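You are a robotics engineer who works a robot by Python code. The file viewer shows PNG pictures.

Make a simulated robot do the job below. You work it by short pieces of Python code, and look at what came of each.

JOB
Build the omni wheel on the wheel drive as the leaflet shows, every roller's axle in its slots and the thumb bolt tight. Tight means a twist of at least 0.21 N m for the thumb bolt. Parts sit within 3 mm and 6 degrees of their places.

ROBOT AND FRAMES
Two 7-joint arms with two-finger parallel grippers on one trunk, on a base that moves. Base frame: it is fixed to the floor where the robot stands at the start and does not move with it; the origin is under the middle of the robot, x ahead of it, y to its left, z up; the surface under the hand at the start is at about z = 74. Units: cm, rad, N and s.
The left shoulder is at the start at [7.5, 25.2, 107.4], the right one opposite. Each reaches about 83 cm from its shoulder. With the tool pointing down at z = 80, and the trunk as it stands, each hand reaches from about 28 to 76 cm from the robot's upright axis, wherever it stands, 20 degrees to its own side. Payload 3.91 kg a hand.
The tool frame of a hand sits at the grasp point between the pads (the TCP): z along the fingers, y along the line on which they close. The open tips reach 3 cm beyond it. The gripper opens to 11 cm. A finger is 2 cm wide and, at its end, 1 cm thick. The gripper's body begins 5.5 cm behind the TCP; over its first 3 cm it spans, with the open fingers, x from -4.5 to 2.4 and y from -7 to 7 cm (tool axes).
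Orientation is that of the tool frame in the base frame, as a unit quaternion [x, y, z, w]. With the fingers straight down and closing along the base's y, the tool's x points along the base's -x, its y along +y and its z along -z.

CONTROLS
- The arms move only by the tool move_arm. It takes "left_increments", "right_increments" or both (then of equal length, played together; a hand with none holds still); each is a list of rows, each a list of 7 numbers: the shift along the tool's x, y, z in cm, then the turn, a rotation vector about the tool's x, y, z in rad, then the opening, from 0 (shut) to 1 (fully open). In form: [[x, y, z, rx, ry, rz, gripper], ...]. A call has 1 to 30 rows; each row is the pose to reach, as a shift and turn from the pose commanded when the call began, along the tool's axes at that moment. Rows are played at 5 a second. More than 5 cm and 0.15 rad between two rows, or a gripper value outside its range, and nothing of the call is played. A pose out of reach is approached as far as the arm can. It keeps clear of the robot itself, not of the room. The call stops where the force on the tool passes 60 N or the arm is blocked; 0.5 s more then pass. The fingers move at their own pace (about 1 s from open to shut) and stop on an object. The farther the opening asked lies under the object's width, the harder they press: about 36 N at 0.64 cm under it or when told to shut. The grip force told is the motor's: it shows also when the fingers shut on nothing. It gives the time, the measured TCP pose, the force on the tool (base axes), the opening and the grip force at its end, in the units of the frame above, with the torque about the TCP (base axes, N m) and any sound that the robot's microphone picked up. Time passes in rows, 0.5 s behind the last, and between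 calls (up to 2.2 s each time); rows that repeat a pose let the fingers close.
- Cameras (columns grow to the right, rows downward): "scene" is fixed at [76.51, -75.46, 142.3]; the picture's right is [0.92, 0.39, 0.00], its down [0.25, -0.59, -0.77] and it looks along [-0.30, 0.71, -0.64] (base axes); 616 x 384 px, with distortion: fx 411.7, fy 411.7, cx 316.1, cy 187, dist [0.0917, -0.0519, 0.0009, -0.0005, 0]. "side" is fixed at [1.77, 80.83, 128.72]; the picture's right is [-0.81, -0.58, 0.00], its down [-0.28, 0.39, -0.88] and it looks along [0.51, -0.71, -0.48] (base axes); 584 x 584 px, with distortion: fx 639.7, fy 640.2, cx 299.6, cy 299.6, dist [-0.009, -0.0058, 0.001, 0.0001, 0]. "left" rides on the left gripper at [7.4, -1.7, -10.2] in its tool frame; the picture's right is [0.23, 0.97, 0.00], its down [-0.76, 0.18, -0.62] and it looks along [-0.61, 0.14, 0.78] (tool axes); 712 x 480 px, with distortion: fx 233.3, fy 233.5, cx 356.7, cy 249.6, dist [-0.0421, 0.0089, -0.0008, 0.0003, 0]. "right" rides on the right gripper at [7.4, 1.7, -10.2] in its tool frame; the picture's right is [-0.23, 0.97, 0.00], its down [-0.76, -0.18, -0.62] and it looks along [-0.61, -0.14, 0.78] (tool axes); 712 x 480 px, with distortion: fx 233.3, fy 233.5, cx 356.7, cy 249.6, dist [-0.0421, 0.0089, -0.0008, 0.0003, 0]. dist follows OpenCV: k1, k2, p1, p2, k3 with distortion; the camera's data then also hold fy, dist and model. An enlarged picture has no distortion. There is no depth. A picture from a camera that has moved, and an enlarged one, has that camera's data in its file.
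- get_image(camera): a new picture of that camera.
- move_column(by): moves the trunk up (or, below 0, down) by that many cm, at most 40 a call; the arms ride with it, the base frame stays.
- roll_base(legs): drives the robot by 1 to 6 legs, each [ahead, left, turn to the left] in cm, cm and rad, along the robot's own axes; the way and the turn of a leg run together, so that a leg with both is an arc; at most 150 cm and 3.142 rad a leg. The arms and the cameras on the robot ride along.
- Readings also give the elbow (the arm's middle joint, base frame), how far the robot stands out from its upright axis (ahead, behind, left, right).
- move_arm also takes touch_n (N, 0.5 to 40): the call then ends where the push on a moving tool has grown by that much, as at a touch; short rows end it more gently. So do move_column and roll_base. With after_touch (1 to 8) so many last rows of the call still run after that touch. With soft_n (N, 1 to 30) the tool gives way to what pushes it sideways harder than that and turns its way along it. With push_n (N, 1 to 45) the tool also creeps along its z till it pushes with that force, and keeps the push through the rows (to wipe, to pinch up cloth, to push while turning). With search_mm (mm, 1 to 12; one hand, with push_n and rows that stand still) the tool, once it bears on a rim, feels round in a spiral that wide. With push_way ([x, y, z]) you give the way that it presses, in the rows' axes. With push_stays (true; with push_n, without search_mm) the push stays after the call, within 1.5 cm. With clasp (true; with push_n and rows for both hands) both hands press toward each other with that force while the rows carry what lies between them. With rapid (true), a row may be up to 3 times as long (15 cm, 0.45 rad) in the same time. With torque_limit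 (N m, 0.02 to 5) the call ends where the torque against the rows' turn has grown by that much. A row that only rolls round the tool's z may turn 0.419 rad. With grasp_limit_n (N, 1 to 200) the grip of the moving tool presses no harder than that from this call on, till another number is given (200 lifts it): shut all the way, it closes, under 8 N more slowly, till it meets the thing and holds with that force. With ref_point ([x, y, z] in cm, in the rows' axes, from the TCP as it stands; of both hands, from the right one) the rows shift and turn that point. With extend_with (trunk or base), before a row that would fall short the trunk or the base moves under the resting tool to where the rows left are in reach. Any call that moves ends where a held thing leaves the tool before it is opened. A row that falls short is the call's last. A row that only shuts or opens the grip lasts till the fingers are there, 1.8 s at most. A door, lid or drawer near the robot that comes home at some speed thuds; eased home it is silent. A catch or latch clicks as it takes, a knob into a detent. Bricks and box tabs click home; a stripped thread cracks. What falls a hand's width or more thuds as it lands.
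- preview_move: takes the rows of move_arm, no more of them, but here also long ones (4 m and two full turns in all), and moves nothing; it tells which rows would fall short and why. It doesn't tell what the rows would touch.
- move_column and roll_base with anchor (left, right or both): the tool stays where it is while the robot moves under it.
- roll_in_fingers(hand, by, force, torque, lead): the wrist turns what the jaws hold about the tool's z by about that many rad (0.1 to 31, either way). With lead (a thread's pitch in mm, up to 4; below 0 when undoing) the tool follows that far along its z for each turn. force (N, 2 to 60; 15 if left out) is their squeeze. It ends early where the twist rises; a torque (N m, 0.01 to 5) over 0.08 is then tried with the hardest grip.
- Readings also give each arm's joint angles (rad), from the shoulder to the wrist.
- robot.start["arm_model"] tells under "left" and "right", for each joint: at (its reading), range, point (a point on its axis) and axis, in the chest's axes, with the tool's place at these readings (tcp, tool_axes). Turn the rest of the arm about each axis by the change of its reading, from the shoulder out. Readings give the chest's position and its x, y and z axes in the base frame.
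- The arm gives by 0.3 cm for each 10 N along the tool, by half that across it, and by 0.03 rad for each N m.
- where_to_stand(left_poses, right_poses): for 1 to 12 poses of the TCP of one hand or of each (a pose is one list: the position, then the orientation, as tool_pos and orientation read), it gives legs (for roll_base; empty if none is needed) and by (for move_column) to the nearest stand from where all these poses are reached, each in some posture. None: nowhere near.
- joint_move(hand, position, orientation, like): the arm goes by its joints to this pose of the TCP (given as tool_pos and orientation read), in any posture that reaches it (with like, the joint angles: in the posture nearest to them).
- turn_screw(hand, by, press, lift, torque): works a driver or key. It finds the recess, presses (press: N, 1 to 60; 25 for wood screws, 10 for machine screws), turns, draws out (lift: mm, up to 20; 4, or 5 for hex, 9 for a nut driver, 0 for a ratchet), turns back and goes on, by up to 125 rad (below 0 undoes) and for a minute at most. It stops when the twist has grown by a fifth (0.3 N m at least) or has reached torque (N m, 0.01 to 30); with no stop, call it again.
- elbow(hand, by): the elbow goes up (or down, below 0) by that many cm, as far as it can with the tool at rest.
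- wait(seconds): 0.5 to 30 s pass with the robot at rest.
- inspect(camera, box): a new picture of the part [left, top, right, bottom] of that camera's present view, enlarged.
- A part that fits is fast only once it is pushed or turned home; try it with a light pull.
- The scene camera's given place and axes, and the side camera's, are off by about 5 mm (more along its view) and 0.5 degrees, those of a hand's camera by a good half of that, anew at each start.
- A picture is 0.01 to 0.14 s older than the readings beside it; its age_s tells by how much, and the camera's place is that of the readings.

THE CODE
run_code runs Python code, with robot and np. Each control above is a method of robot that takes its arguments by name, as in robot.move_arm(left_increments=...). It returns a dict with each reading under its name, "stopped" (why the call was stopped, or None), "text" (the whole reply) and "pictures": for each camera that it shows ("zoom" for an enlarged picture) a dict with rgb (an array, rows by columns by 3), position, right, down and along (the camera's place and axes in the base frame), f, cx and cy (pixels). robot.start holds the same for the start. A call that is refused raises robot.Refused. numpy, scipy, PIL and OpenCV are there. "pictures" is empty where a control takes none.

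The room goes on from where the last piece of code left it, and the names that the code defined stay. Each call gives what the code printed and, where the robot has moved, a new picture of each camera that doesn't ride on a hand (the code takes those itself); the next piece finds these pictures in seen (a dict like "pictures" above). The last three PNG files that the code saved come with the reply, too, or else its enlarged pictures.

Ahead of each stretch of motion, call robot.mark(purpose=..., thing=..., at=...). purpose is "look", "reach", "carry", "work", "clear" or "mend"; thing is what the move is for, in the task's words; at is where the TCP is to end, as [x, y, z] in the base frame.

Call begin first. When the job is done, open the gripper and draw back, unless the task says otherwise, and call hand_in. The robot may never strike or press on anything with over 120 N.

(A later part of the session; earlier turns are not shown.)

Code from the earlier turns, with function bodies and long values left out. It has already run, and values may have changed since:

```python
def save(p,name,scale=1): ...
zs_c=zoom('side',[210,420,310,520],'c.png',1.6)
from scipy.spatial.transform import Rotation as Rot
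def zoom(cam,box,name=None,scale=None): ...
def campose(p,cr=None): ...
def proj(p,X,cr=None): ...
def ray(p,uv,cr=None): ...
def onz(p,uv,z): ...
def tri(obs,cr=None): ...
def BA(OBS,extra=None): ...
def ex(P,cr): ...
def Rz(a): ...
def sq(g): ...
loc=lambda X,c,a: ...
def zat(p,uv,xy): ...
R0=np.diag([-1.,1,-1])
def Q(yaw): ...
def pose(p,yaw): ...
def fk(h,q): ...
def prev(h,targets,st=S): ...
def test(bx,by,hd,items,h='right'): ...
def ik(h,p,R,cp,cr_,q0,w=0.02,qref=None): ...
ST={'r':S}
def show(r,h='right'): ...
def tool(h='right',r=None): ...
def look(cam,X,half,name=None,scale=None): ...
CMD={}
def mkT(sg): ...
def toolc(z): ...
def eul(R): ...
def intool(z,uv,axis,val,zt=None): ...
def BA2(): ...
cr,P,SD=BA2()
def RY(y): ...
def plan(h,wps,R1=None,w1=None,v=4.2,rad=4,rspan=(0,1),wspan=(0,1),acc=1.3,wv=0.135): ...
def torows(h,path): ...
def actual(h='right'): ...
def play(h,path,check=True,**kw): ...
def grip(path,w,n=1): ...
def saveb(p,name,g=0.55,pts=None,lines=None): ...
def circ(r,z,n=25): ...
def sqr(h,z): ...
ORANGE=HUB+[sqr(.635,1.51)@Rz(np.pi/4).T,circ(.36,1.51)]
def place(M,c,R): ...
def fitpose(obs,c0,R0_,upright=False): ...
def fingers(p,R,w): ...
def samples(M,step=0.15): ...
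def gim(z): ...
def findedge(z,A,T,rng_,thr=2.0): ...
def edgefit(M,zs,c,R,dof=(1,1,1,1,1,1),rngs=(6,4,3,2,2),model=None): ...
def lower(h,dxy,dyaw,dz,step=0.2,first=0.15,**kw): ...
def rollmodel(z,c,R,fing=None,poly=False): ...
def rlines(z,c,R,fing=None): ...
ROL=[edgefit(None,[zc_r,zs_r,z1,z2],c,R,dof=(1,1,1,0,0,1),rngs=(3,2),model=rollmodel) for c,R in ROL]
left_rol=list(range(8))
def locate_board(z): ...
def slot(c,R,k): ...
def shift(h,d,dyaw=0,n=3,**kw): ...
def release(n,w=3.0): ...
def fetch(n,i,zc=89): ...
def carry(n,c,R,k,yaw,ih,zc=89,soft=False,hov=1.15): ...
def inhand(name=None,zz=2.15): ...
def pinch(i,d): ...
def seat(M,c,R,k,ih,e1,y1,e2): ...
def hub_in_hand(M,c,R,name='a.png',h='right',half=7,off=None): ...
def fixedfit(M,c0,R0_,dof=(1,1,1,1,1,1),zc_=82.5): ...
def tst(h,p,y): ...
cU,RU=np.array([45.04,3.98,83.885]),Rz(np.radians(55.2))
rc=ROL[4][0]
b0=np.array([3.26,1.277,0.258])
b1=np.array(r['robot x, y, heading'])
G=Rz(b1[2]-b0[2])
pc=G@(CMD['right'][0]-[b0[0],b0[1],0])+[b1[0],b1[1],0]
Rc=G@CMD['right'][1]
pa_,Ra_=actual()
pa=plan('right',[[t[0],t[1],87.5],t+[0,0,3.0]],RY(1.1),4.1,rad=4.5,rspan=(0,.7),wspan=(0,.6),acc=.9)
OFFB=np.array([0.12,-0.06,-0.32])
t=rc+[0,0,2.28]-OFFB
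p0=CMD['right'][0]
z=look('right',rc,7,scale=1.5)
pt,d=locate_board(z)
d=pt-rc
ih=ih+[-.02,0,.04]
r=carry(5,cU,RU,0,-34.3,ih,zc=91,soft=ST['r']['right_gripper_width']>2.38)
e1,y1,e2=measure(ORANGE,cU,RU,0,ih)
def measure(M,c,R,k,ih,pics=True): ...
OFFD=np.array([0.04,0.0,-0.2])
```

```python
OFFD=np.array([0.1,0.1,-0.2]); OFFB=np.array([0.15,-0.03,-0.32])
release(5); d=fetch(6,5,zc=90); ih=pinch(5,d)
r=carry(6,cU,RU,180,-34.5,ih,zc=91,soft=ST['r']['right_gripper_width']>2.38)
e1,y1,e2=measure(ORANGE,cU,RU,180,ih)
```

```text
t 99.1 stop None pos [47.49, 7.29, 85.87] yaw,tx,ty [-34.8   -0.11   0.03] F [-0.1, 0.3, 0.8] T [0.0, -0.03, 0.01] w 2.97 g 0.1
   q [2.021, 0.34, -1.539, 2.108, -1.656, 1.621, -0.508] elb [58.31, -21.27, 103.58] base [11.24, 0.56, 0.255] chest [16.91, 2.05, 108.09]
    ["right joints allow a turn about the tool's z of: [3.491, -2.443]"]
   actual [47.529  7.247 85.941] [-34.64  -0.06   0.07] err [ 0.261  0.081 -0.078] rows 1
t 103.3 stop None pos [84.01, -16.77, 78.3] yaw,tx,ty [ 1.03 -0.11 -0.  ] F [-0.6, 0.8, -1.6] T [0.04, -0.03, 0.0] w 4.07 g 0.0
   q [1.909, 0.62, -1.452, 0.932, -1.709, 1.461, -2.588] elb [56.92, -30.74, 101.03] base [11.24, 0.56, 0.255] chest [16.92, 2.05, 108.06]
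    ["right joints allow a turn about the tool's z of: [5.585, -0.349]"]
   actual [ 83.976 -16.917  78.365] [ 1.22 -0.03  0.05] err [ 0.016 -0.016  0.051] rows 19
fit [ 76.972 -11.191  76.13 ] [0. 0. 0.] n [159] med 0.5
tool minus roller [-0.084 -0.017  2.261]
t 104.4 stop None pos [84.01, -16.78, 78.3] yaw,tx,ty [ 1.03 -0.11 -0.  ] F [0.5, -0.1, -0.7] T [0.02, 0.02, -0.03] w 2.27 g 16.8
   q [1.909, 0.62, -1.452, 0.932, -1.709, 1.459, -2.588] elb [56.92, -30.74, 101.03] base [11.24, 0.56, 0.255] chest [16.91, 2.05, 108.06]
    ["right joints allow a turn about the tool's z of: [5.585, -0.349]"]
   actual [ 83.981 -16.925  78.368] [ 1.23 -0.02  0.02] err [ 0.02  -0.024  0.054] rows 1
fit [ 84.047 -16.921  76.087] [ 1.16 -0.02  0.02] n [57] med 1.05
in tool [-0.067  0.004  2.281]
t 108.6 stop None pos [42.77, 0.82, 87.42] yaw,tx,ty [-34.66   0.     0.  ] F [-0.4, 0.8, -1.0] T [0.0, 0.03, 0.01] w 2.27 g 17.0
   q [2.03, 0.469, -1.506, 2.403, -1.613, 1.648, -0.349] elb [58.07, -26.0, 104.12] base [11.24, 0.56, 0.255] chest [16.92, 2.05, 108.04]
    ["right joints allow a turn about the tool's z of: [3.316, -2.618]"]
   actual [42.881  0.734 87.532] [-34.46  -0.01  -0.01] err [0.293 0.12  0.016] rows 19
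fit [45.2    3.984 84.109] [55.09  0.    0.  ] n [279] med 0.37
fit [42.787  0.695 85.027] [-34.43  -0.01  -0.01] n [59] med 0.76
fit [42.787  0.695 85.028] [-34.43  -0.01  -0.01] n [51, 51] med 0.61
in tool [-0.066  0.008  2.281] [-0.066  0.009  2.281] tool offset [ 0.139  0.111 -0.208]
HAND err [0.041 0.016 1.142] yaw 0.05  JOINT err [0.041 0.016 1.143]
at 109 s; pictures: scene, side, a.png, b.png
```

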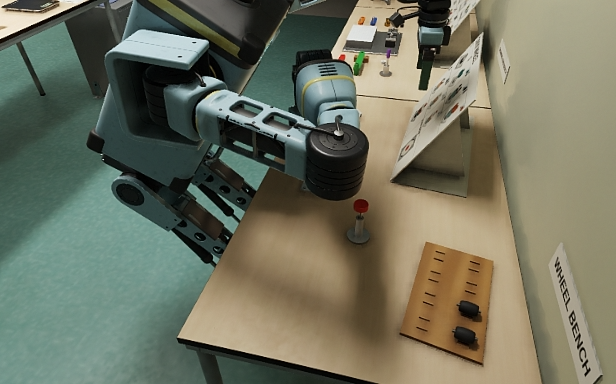

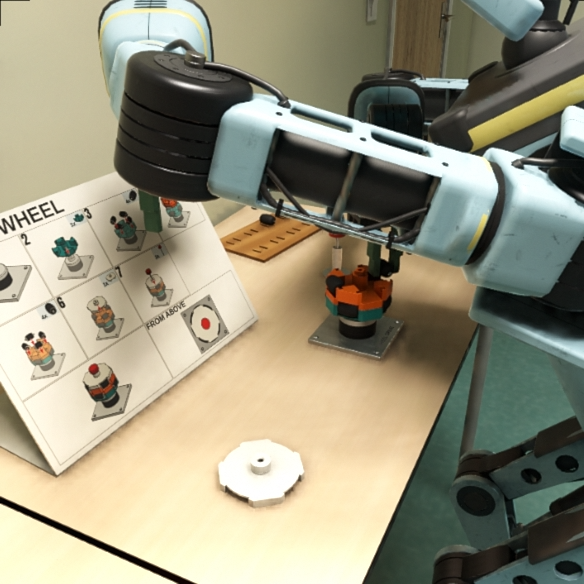

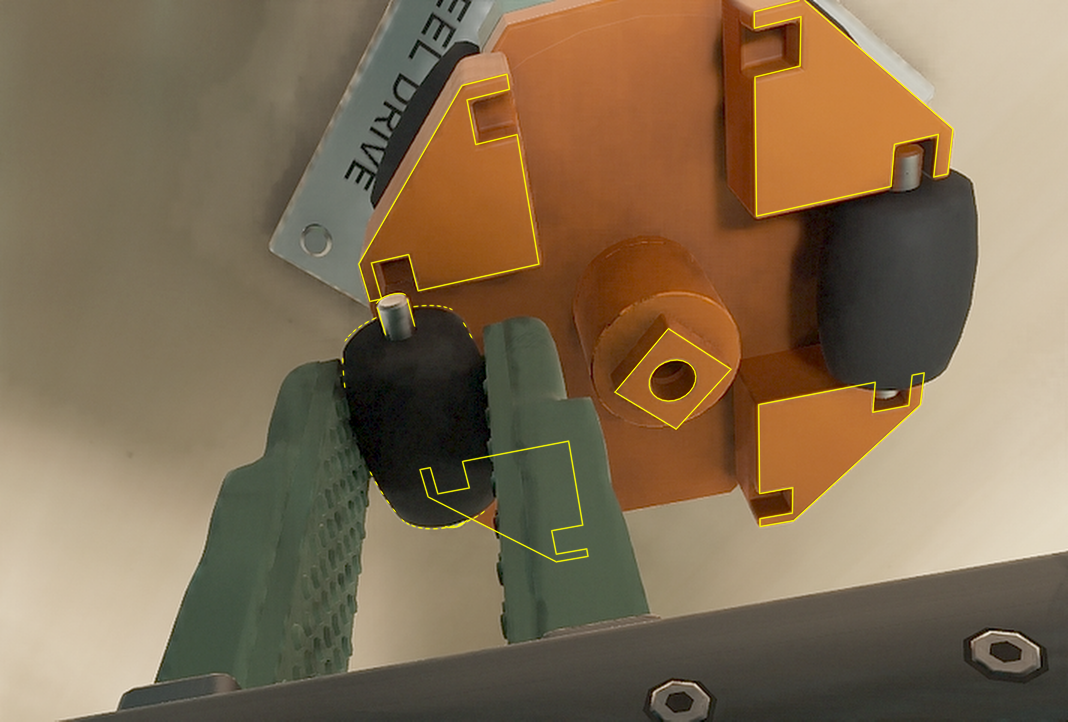

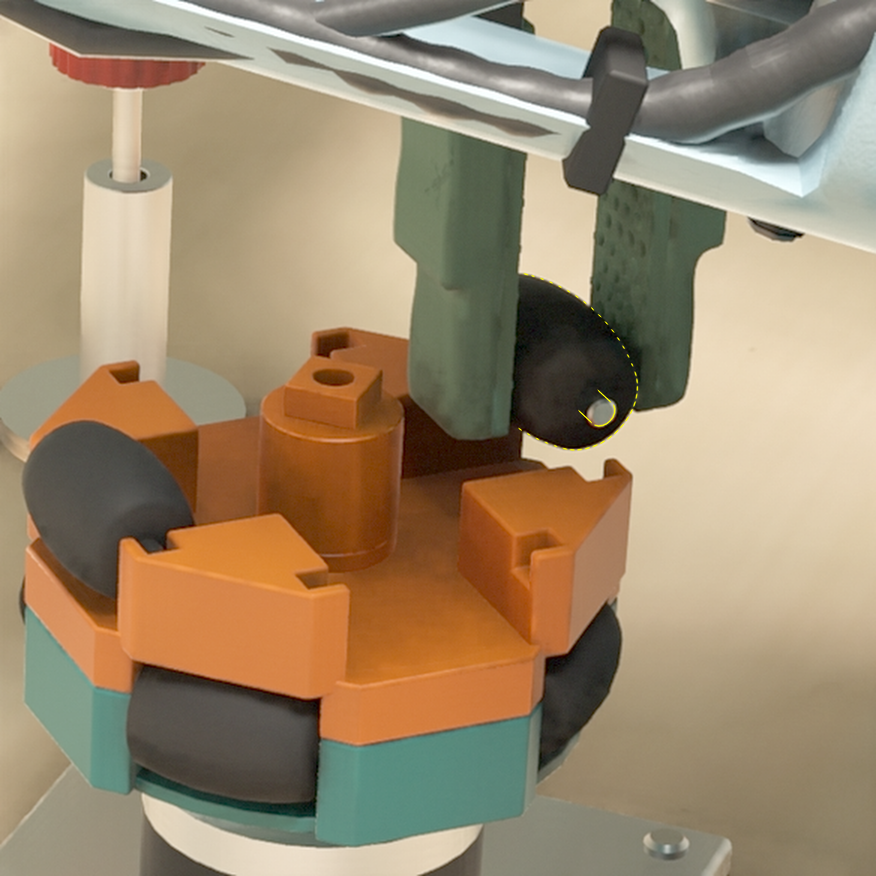

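```python
print(seat(ORANGE,cU,RU,180,ih,e1,y1,e2))
```

```text
t 109.5 stop None pos [42.74, 0.65, 86.75] yaw,tx,ty [-34.66  -0.03  -0.11] F [-0.3, -0.3, 0.0] T [-0.03, 0.01, -0.01] w 2.27 g 16.8
   q [2.018, 0.473, -1.52, 2.405, -1.637, 1.644, -0.349] elb [58.28, -26.05, 103.91] base [11.24, 0.56, 0.255] chest [16.91, 2.05, 108.04]
    ["right joints allow a turn about the tool's z of: [3.316, -2.618]"]
   actual [42.813  0.561 86.699] [-34.54   0.02  -0.02] err [ 0.245 -0.045 -0.054] rows 3
fit [45.187  3.878 83.919] [55.58  0.    0.  ] n [275] med 0.36
fit [42.705  0.651 84.385] [-35.16   0.02  -0.02] n [58] med 0.75
fit [42.681  0.657 84.386] [-35.16   0.02  -0.02] n [52, 45] med 0.48
in tool [-0.066  0.012  2.281] [-0.043  0.002  2.28 ] tool offset [ 0.076  0.073 -0.088]
HAND err [-0.041 -0.028  0.5  ] yaw -0.52  JOINT err [-0.065 -0.022  0.501]
t 110.9 stop None pos [42.87, 0.88, 85.84] yaw,tx,ty [-34.66   0.     0.  ] F [0.2, 0.6, 1.0] T [0.03, 0.0, 0.01] w 2.27 g 16.8
   q [2.0, 0.471, -1.539, 2.402, -1.667, 1.635, -0.353] elb [58.07, -26.02, 102.94] base [11.24, 0.56, 0.255] chest [16.91, 2.06, 108.04]
    ["right joints allow a turn about the tool's z of: [3.316, -2.618]"]
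   actual [42.755  0.756 85.842] [-34.51   0.09  -0.01] err [ 0.146  0.133 -0.091] rows 5
fit [45.12   3.951 83.958] [55.15  0.    0.  ] n [278] med 0.34
fit [42.753  0.747 83.488] [-34.08   0.09  -0.01] n [54] med 0.48
fit [42.702  0.791 83.538] [-34.08   0.09  -0.01] n [49, 30] med 0.41
in tool [-0.083  0.01   2.281] [-0.016  0.018  2.231] tool offset [ 0.07   0.16  -0.164]
HAND err [ 0.007  0.068 -0.397] yaw -0.05  JOINT err [-0.044  0.112 -0.347]
True
at 111 s; pictures: scene, side, a.png, b.png
```

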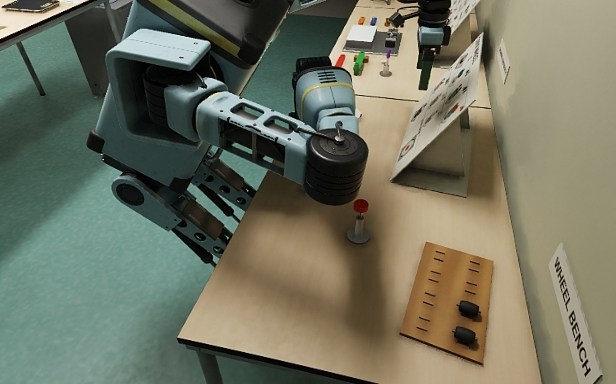

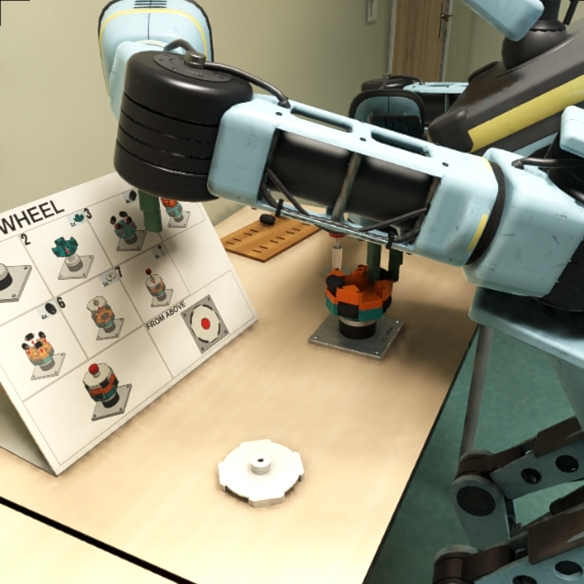

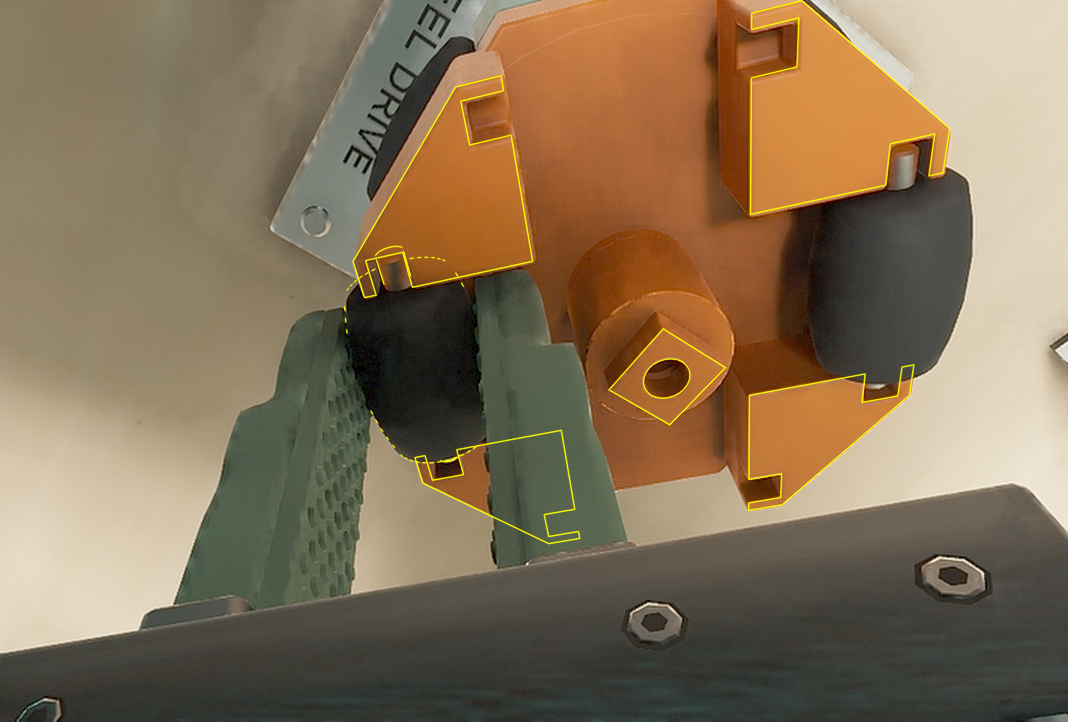

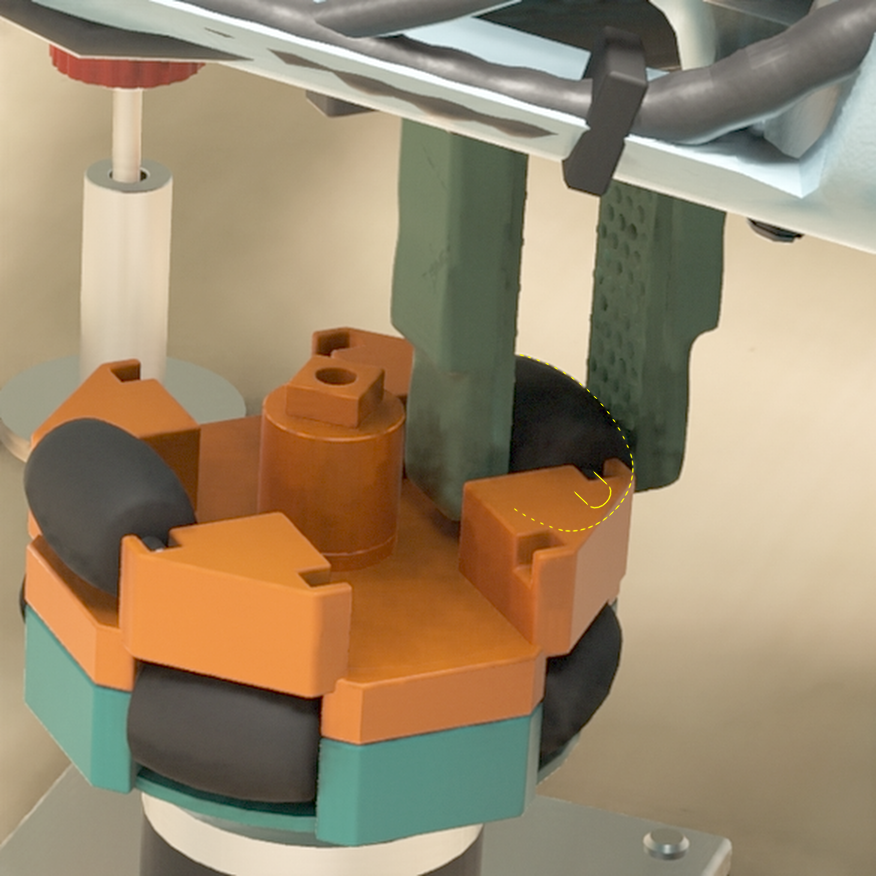

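```python
def seat(M,c,R,k,ih,e1,y1,e2):
    mix=lambda e1,e2:(.4*e1+.6*e2) if np.linalg.norm(e1-e2)<.16 else e1
    e=mix(e1,e2); zf=CMD['right'][0][2]-e[2]-.29
    r=shift('right',[-.5*e[0],-.5*e[1],0.36-e[2]],-.8*y1)
    e1,y1,e2=measure(M,c,R,k,ih); e=mix(e1,e2)
    if np.abs(e[:2]).max()>.15 or abs(y1)>1.5: print('NOT LOWERED'); return False
    dz=(CMD['right'][0][2]-zf+e[2]+.29)/2
    r=lower('right',-.6*e[:2],0,dz,step=.22,first=.08,touch_n=4)
    e1,y1,e2=measure(M,c,R,k,ih)
    return r['stopped'] is None and e1[2]<-.2
OFFD=np.array([0.09,0.11,-0.18]); OFFB=np.array([0.12,-0.03,-0.34])
release(6); d=fetch(7,6,zc=90); ih=pinch(6,d)
zs=look('side',[45,4,82.5],7,scale=1.5); zc=look('scene',[45,4,82.5],7,scale=1.5); edgefit(ORANGE,[zs],cU,RU,dof=(1,1,0,0,0,1)); saveb(zs,'c.png',lines=place(ORANGE,cU,RU))
r=carry(7,cU,RU,270,55.7,ih,zc=91,soft=ST['r']['right_gripper_width']>2.38)
e1,y1,e2=measure(ORANGE,cU,RU,270,ih)
```

```text
t 111.7 stop None pos [42.84, 0.85, 85.81] yaw,tx,ty [-34.66   0.11  -0.03] F [0.0, 0.6, 0.6] T [0.01, -0.01, -0.02] w 2.99 g 0.1
   q [1.998, 0.471, -1.539, 2.403, -1.669, 1.635, -0.351] elb [58.16, -25.91, 102.98] base [11.24, 0.56, 0.255] chest [16.91, 2.05, 108.04]
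    ["right joints allow a turn about the tool's z of: [3.316, -2.618]"]
   actual [42.735  0.729 85.811] [-34.52   0.11  -0.01] err [ 0.126  0.106 -0.122] rows 1
t 116.0 stop None pos [84.29, -22.67, 78.26] yaw,tx,ty [ 1.15  0.   -0.11] F [-0.3, -0.5, -0.9] T [-0.02, -0.03, 0.04] w 4.05 g 0.0
   q [1.904, 0.71, -1.45, 0.922, -1.691, 1.45, -2.691] elb [55.7, -33.9, 101.32] base [11.24, 0.56, 0.255] chest [16.91, 2.05, 108.05]
    ["right joints allow a turn about the tool's z of: [5.76, -0.175]"]
   actual [ 84.312 -22.768  78.198] [ 1.1  -0.   -0.06] err [ 0.26 -0.07 -0.15] rows 20
fit [ 77.022 -11.261  75.972] [0. 0. 0.] n [143] med 0.51
tool minus roller [ 0.14  -0.001  2.237]
t 117.2 stop None pos [84.29, -22.63, 78.28] yaw,tx,ty [ 1.15  0.   -0.11] F [-0.4, -0.2, 0.6] T [0.0, 0.02, 0.03] w 2.25 g 17.3
   q [1.904, 0.71, -1.45, 0.923, -1.691, 1.45, -2.691] elb [55.7, -33.9, 101.32] base [11.24, 0.56, 0.255] chest [16.91, 2.06, 108.05]
    ["right joints allow a turn about the tool's z of: [5.76, -0.175]"]
   actual [ 84.318 -22.739  78.212] [ 1.13 -0.03 -0.09] err [ 0.266 -0.041 -0.135] rows 1
fit [ 84.157 -22.732  75.955] [ 0.42 -0.03 -0.09] n [57] med 0.99
in tool [0.164 0.011 2.257]
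fit [45.036  4.024 83.885] [55.59  0.    0.  ] n [308] med 0.45
t 121.2 stop None pos [48.58, 1.95, 87.33] yaw,tx,ty [55.69 -0.1  -0.05] F [-0.4, -1.3, -0.9] T [0.01, -0.02, -0.01] w 2.25 g 16.6
   q [2.012, 0.515, -1.478, 2.239, -1.628, 1.662, -2.133] elb [57.9, -27.36, 103.74] base [11.24, 0.56, 0.255] chest [16.92, 2.06, 108.06]
    ["right joints allow a turn about the tool's z of: [5.061, -0.873]"]
   actual [48.603  1.762 87.431] [55.64 -0.14 -0.15] err [ 0.25   0.057 -0.041] rows 18
fit [45.225  3.886 84.037] [55.15  0.    0.  ] n [301] med 0.34
fit [48.325  1.725 85.022] [55.19 -0.15 -0.15] n [59] med 0.74
fit [48.352  1.738 84.987] [55.19 -0.15 -0.15] n [56, 45] med 0.7
in tool [0.163 0.011 2.257] [ 0.137 -0.004  2.293] tool offset [ 0.067  0.154 -0.193]
HAND err [-0.016  0.04   1.137] yaw 0.09  JOINT err [0.011 0.052 1.102]
at 121 s; pictures: scene, side, c.png, a.png, b.png
```

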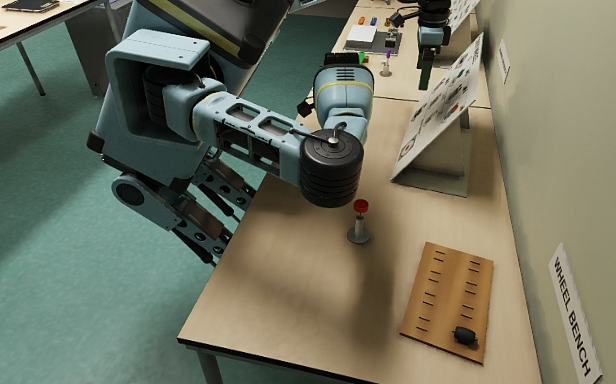

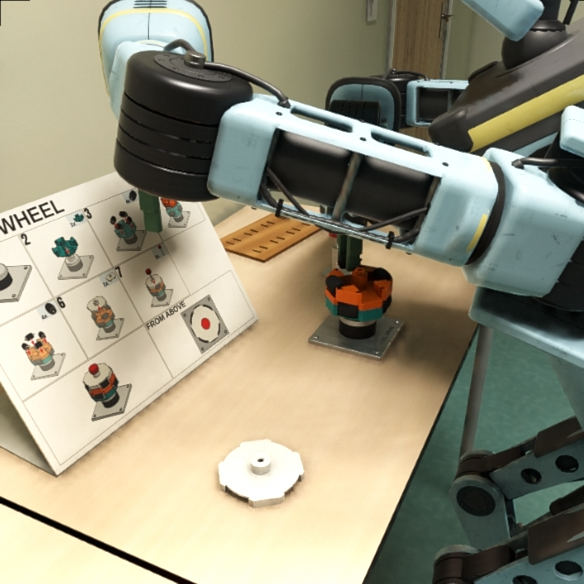

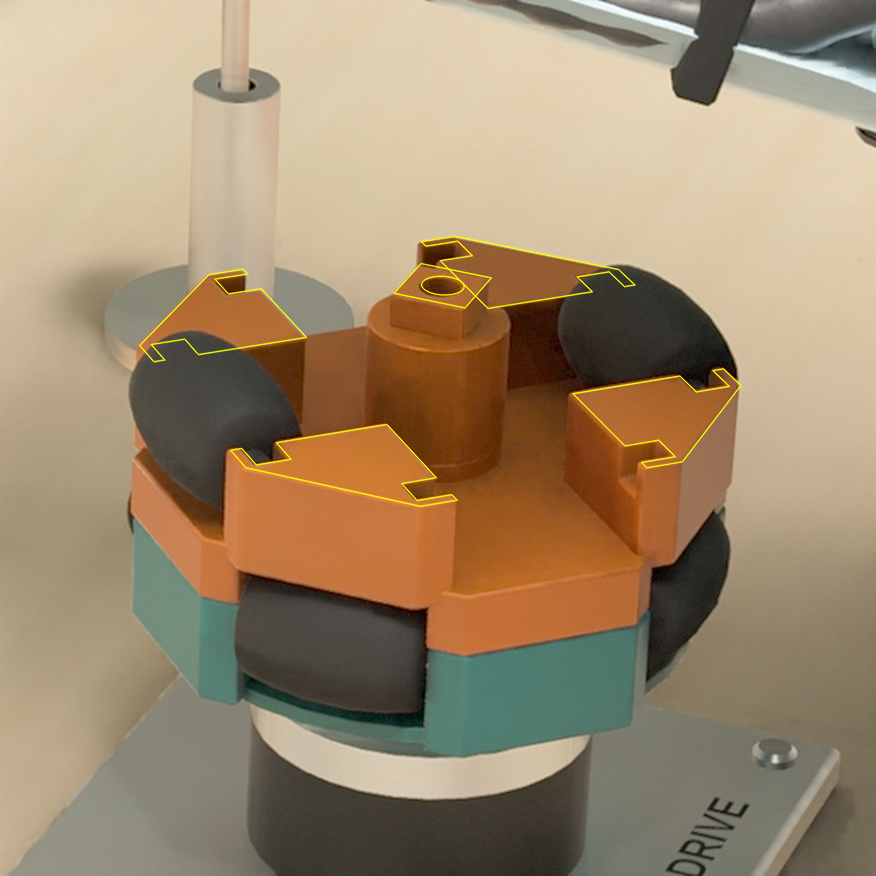

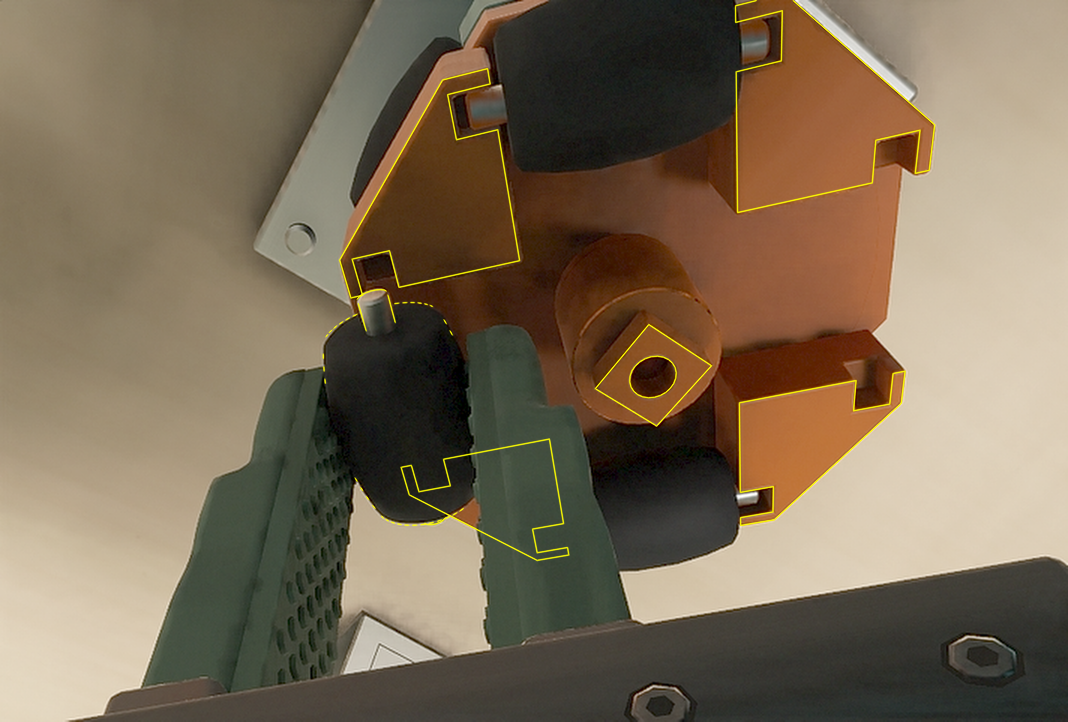

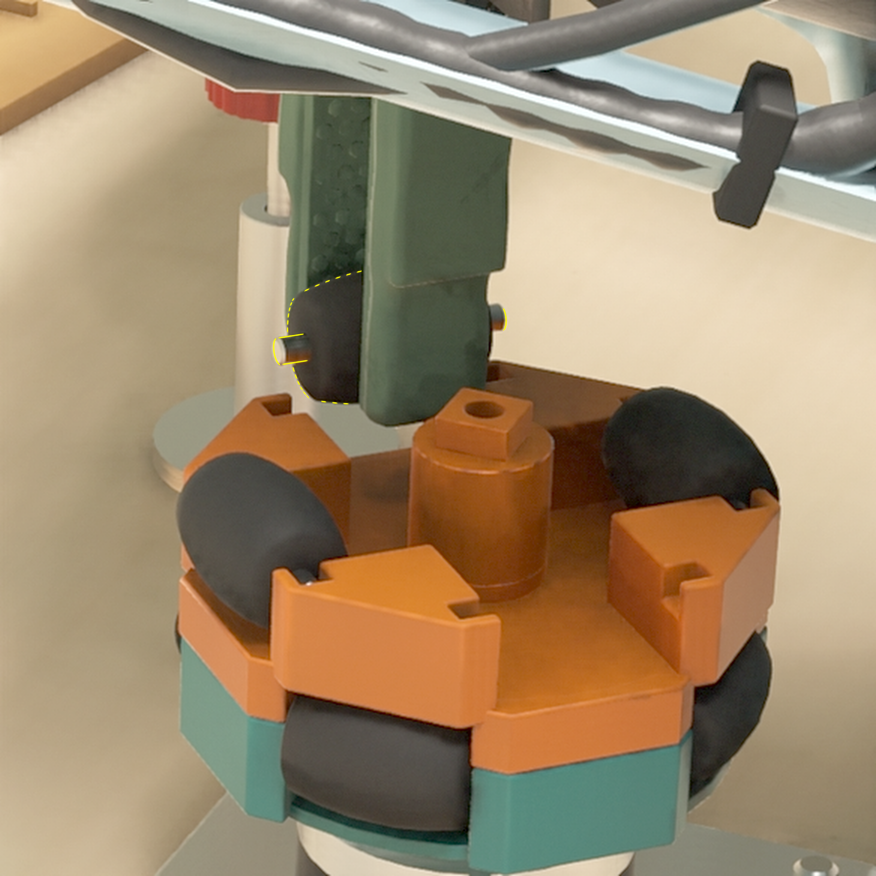

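```python
cU,RU=np.array([45.045,4.015,83.885]),Rz(np.radians(55.4))
print(seat(ORANGE,cU,RU,270,np.array([.15,0,2.275]),e1,y1,e2))
```

```text
t 122.1 stop None pos [48.51, 1.84, 86.63] yaw,tx,ty [55.69 -0.26 -0.01] F [-0.3, 0.0, -0.5] T [-0.02, -0.02, 0.01] w 2.25 g 16.7
   q [2.0, 0.517, -1.491, 2.239, -1.648, 1.655, -2.135] elb [57.74, -27.45, 103.33] base [11.24, 0.56, 0.255] chest [16.91, 2.06, 108.06]
    ["right joints allow a turn about the tool's z of: [5.061, -0.873]"]
   actual [48.45   1.753 86.549] [55.67 -0.16 -0.03] err [ 0.097  0.071 -0.167] rows 3
fit [45.098  3.895 83.891] [55.14  0.    0.  ] n [298] med 0.29
fit [48.311  1.738 84.269] [55.05 -0.16 -0.03] n [56] med 0.51
fit [48.325  1.747 84.241] [55.05 -0.16 -0.03] n [53, 43] med 0.37
in tool [ 0.173 -0.001  2.275] [ 0.158 -0.007  2.303] tool offset [ 0.053  0.206 -0.173]
HAND err [-0.043  0.005  0.384] yaw 0.13  JOINT err [-0.029  0.015  0.356]
t 123.2 stop None pos [48.55, 1.74, 86.02] yaw,tx,ty [55.69 -0.1  -0.05] F [0.6, -0.3, 0.4] T [0.04, -0.01, 0.03] w 2.25 g 17.0
   q [1.988, 0.518, -1.501, 2.239, -1.667, 1.649, -2.138] elb [57.66, -27.46, 102.79] base [11.24, 0.56, 0.255] chest [16.92, 2.06, 108.06]
    ["right joints allow a turn about the tool's z of: [5.061, -0.873]"]
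   actual [48.508  1.756 85.98 ] [55.66 -0.19 -0.07] err [ 0.134  0.081 -0.082] rows 4
fit [45.12   3.948 83.984] [55.18  0.    0.  ] n [297] med 0.27
fit [48.361  1.733 83.607] [55.43 -0.19 -0.07] n [56] med 0.49
fit [48.339  1.714 83.65 ] [55.43 -0.19 -0.07] n [54, 27] med 0.51
in tool [0.126 0.015 2.275] [0.154 0.023 2.231] tool offset [ 0.067  0.162 -0.181]
HAND err [ 0.007  0.001 -0.278] yaw 0.08  JOINT err [-0.015 -0.018 -0.235]
True
at 123 s; pictures: scene, side, a.png, b.png
```

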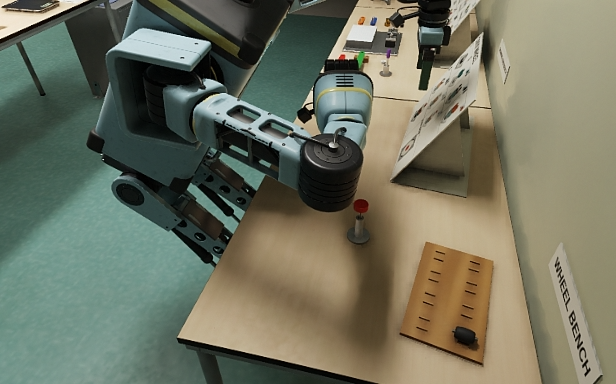

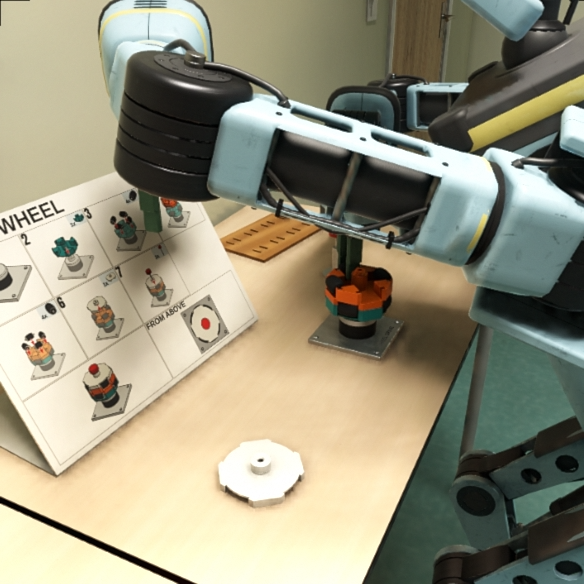

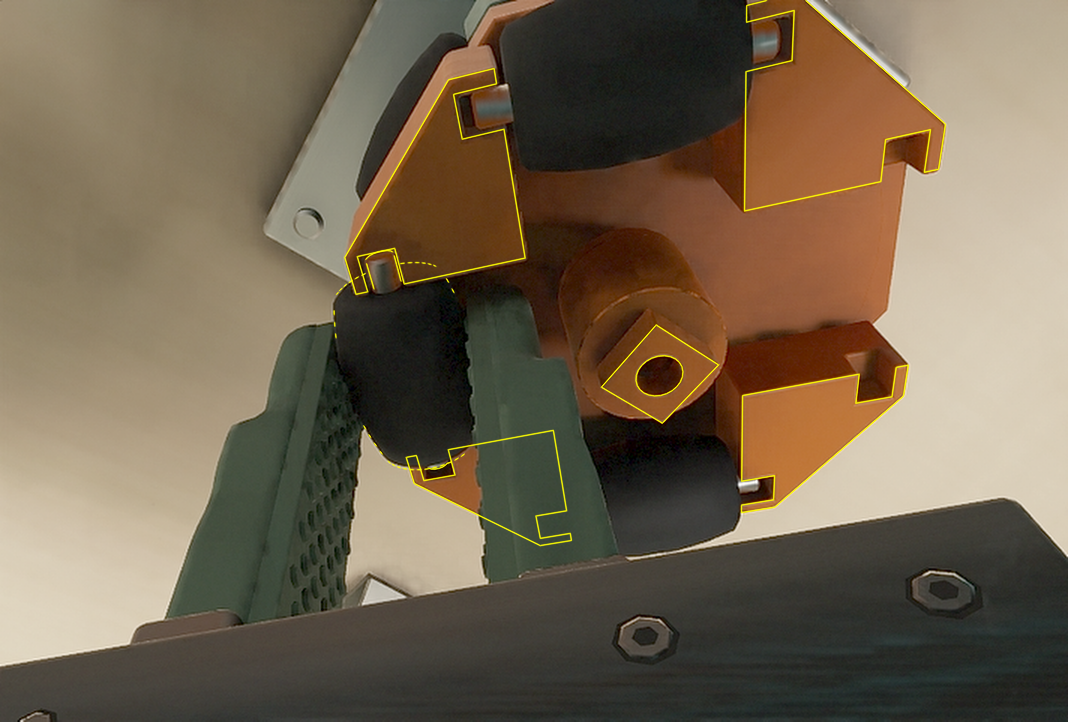

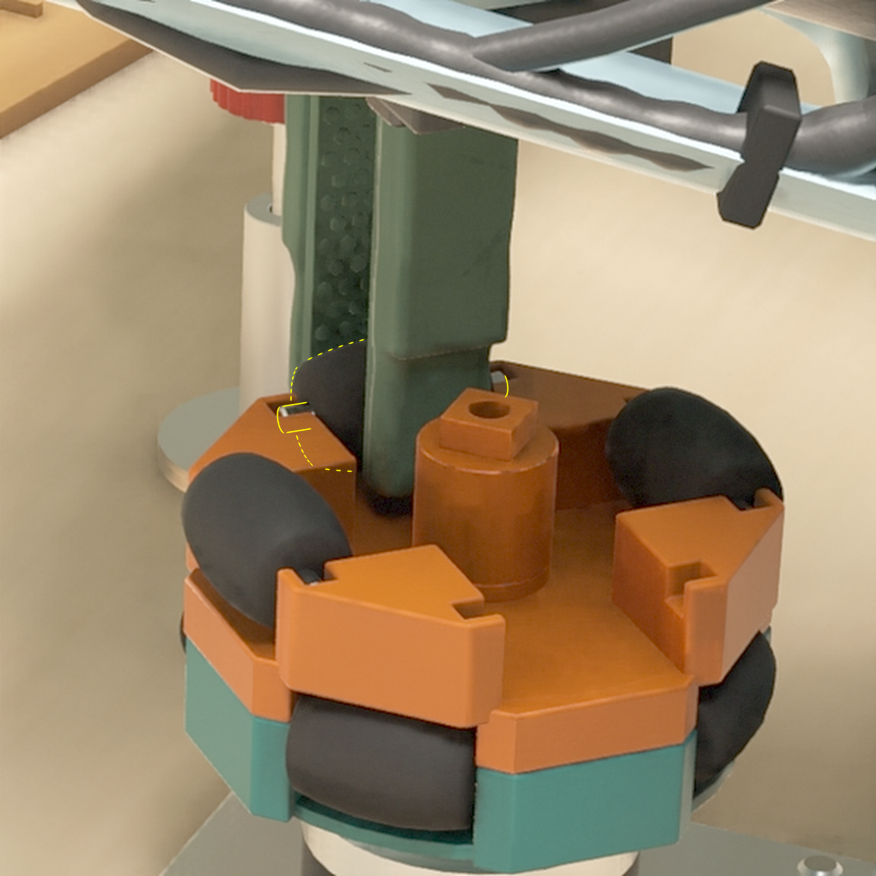

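```python
OFFD=np.array([0.08,0.14,-0.18]); OFFB=np.array([0.18,-0.03,-0.38])
release(7); d=fetch(8,7,zc=90); d[2]=np.clip(d[2],2.25,2.4) if 2.0<d[2]<2.7 else d[2]; ih=pinch(7,d)
r=carry(8,cU,RU,90,55.7,ih,zc=91.5,soft=ST['r']['right_gripper_width']>2.38)
e1,y1,e2=measure(ORANGE,cU,RU,90,ih)
```

```text
t 124.2 stop None pos [48.51, 1.96, 85.89] yaw,tx,ty [55.69 -0.1  -0.05] F [0.8, -0.3, 0.1] T [0.01, 0.0, -0.04] w 3.24 g 0.0
   q [1.988, 0.515, -1.501, 2.238, -1.667, 1.649, -2.135] elb [57.72, -27.28, 103.13] base [11.24, 0.56, 0.255] chest [16.91, 2.05, 108.06]
    ["right joints allow a turn about the tool's z of: [5.061, -0.873]"]
   actual [48.48   1.87  86.054] [55.61 -0.14 -0.17] err [ 0.106  0.195 -0.008] rows 1
t 128.6 stop None pos [84.23, -28.41, 78.14] yaw,tx,ty [ 0.92 -0.12  0.11] F [0.3, 0.4, 0.2] T [0.0, 0.02, 0.0] w 3.95 g 0.0
   q [1.873, 0.791, -1.398, 0.895, -1.705, 1.456, -2.798] elb [54.41, -36.13, 100.94] base [11.24, 0.56, 0.255] chest [16.91, 1.98, 108.04]
    ["right joints allow a turn about the tool's z of: [5.76, -0.175]"]
   actual [ 84.084 -28.551  78.158] [ 0.86 -0.12  0.12] err [ 0.025 -0.031 -0.225] rows 20
fit [ 76.936 -11.277  75.9  ] [0. 0. 0.] n [84] med 0.5
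tool minus roller [-0.069  0.054  2.274]
t 129.9 stop None pos [84.11, -28.37, 78.21] yaw,tx,ty [ 0.92 -0.    0.11] F [0.6, 0.2, -0.3] T [0.03, 0.0, 0.02] w 2.27 g 17.3
   q [1.873, 0.791, -1.398, 0.897, -1.705, 1.457, -2.796] elb [54.96, -36.58, 101.21] base [11.24, 0.56, 0.255] chest [16.91, 1.98, 108.04]
    ["right joints allow a turn about the tool's z of: [5.76, -0.175]"]
   actual [ 84.176 -28.538  78.318] [ 0.98 -0.14  0.12] err [ 0.117 -0.018 -0.066] rows 1
fit [ 84.191 -28.54   76.024] [ 1.04 -0.14  0.12] n [59] med 0.9
in tool [-0.02   0.003  2.294]
t 134.4 stop None pos [41.89, 6.31, 87.37] yaw,tx,ty [55.69 -0.15  0.05] F [0.0, 1.0, -0.9] T [-0.02, 0.01, -0.03] w 2.27 g 17.4
   q [2.051, 0.286, -1.517, 2.26, -1.606, 1.644, -1.881] elb [58.41, -20.01, 104.23] base [11.24, 0.56, 0.255] chest [17.0, 2.04, 107.73]
    ["right joints allow a turn about the tool's z of: [4.887, -1.047]"]
   actual [41.926  6.184 87.406] [55.75 -0.08  0.17] err [ 0.279  0.045 -0.103] rows 21
fit [45.149  3.947 83.935] [55.25  0.    0.  ] n [311] med 0.48
fit [41.817  6.269 85.062] [55.96 -0.09  0.17] n [59] med 0.55
fit [41.806  6.264 85.071] [55.96 -0.09  0.17] n [54, 39] med 0.59
in tool [-0.028  0.01   2.294] [-0.017  0.016  2.285] tool offset [ 0.169  0.104 -0.153]
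HAND err [ 0.081 -0.029  1.177] yaw 0.1  JOINT err [ 0.07  -0.034  1.186]
at 134 s; pictures: scene, side, a.png, b.png
```

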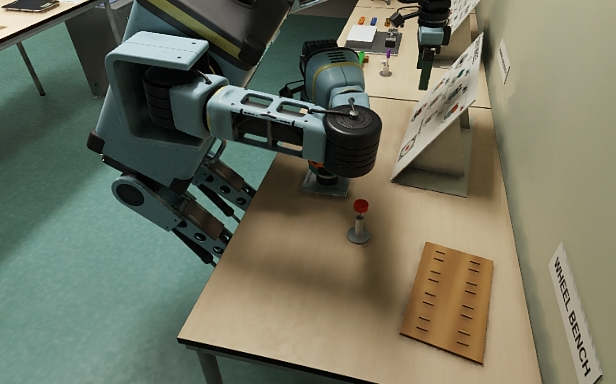

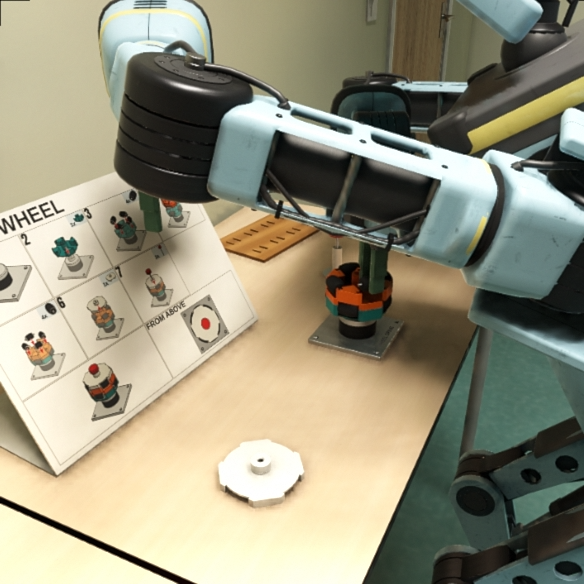

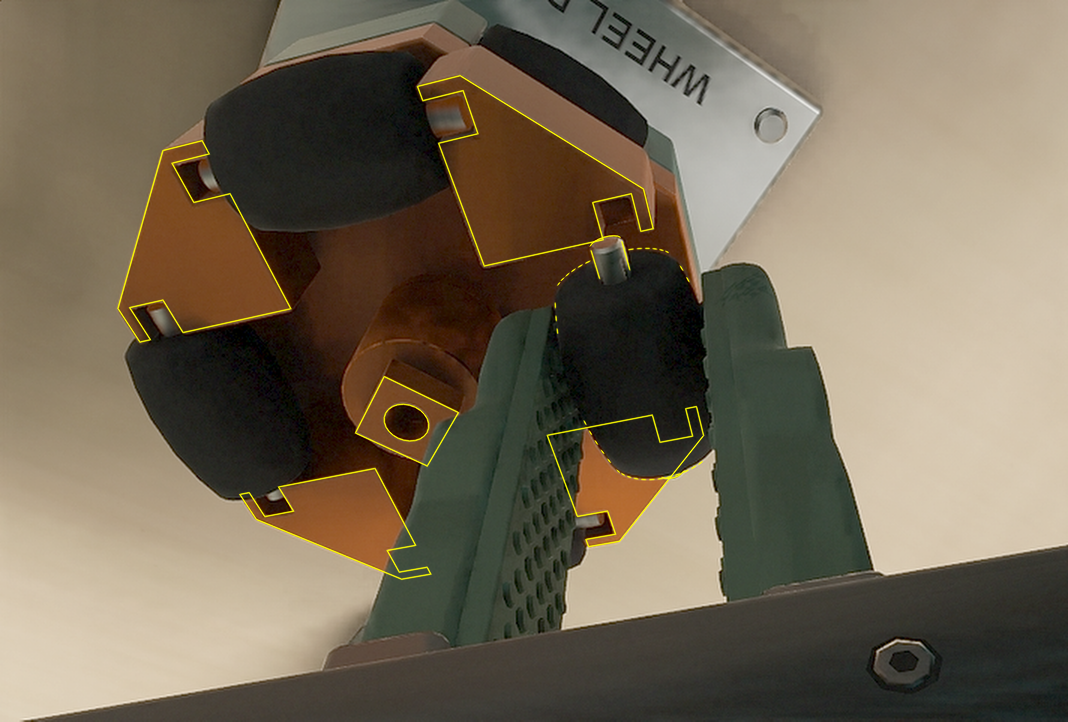

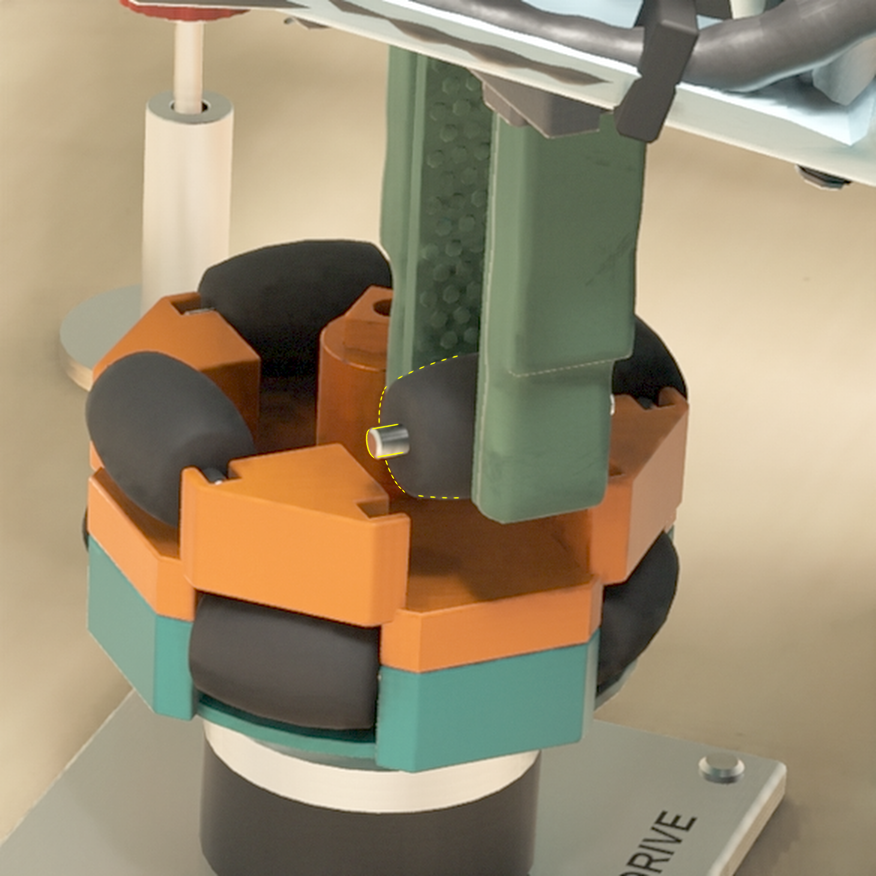

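```python
print(seat(ORANGE,cU,RU,90,ih,e1,y1,e2))
zc_c2=look('scene',P['c_h']-[0,0,1],7); zs_c2=look('side',P['c_h']-[0,0,1],6.5,scale=1.6)
# cover outline: plate top from the corners
for z_ in (75.0,75.1,75.2):
    Qs=np.array([onz(zs_c,uv,z_) for uv in [(405,757),(663,718),(881,482),(830,311),(538,177),(305,208),(76,418),(97,596)]]); c_=Qs.mean(0); d=Qs-c_
    m=(d[0::2]+d[1::2])/2; print(z_,c_,np.linalg.norm(m,axis=1),np.degrees(np.arctan2(m[:,1],m[:,0])))
print(P['c_h'],np.linalg.norm(onz(zs_c,(374,370),76.32)-onz(zs_c,(569,370),76.32)))
```

```text
t 135.3 stop None pos [41.86, 6.31, 86.57] yaw,tx,ty [55.69 -0.11  0.2 ] F [-1.2, 0.1, -0.6] T [-0.01, 0.04, -0.02] w 2.27 g 17.1
   q [2.035, 0.284, -1.534, 2.258, -1.63, 1.635, -1.881] elb [58.1, -19.73, 103.8] base [11.24, 0.56, 0.255] chest [17.0, 2.03, 107.73]
    ["right joints allow a turn about the tool's z of: [4.887, -1.047]"]
   actual [41.862  6.344 86.574] [55.76 -0.15  0.24] err [ 0.252  0.189 -0.113] rows 3
fit [45.155  4.03  83.959] [55.51  0.    0.  ] n [318] med 0.54
fit [41.754  6.347 84.206] [55.4  -0.15  0.24] n [56] med 0.6
fit [41.757  6.358 84.173] [55.4  -0.15  0.24] n [55, 35] med 0.5
in tool [-0.019  0.004  2.294] [-0.029  0.008  2.327] tool offset [ 0.147  0.18  -0.187]
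HAND err [0.018 0.05  0.321] yaw -0.15  JOINT err [0.021 0.06  0.288]
t 136.4 stop None pos [41.81, 6.28, 85.94] yaw,tx,ty [55.69 -0.15  0.05] F [0.2, -0.6, 1.0] T [-0.02, -0.01, 0.01] w 2.27 g 17.9
   q [2.025, 0.284, -1.548, 2.258, -1.648, 1.63, -1.881] elb [58.18, -19.49, 103.01] base [11.24, 0.56, 0.255] chest [17.01, 2.03, 107.73]
    ["right joints allow a turn about the tool's z of: [4.887, -1.047]"]
   actual [41.726  6.209 85.888] [55.72 -0.26  0.19] err [ 0.128  0.087 -0.178] rows 4
fit [45.067  3.937 83.902] [55.68  0.    0.  ] n [314] med 0.51
fit [41.733  6.329 83.578] [55.41 -0.26  0.19] n [59] med 0.49
fit [41.749  6.34  83.546] [55.41 -0.26  0.19] n [58, 24] med 0.4
in tool [-0.046 -0.     2.294] [-0.063 -0.007  2.325] tool offset [ 0.117  0.181 -0.194]
HAND err [-0.003  0.032 -0.307] yaw -0.36  JOINT err [ 0.013  0.042 -0.339]
True
75.0 [37.791 37.643 75.   ] [4.871 4.873 4.868 4.871] [ 136.952 -132.603  -43.024   47.361]
75.1 [37.724 37.724 75.1  ] [4.862 4.864 4.859 4.862] [ 136.952 -132.603  -43.024   47.361]
75.2 [37.656 37.805 75.2  ] [4.853 4.855 4.85  4.853] [ 136.952 -132.603  -43.024   47.361]
[37.818 37.641 76.325] 2.425576438121337
at 136 s; pictures: scene, side, a.png, b.png
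```

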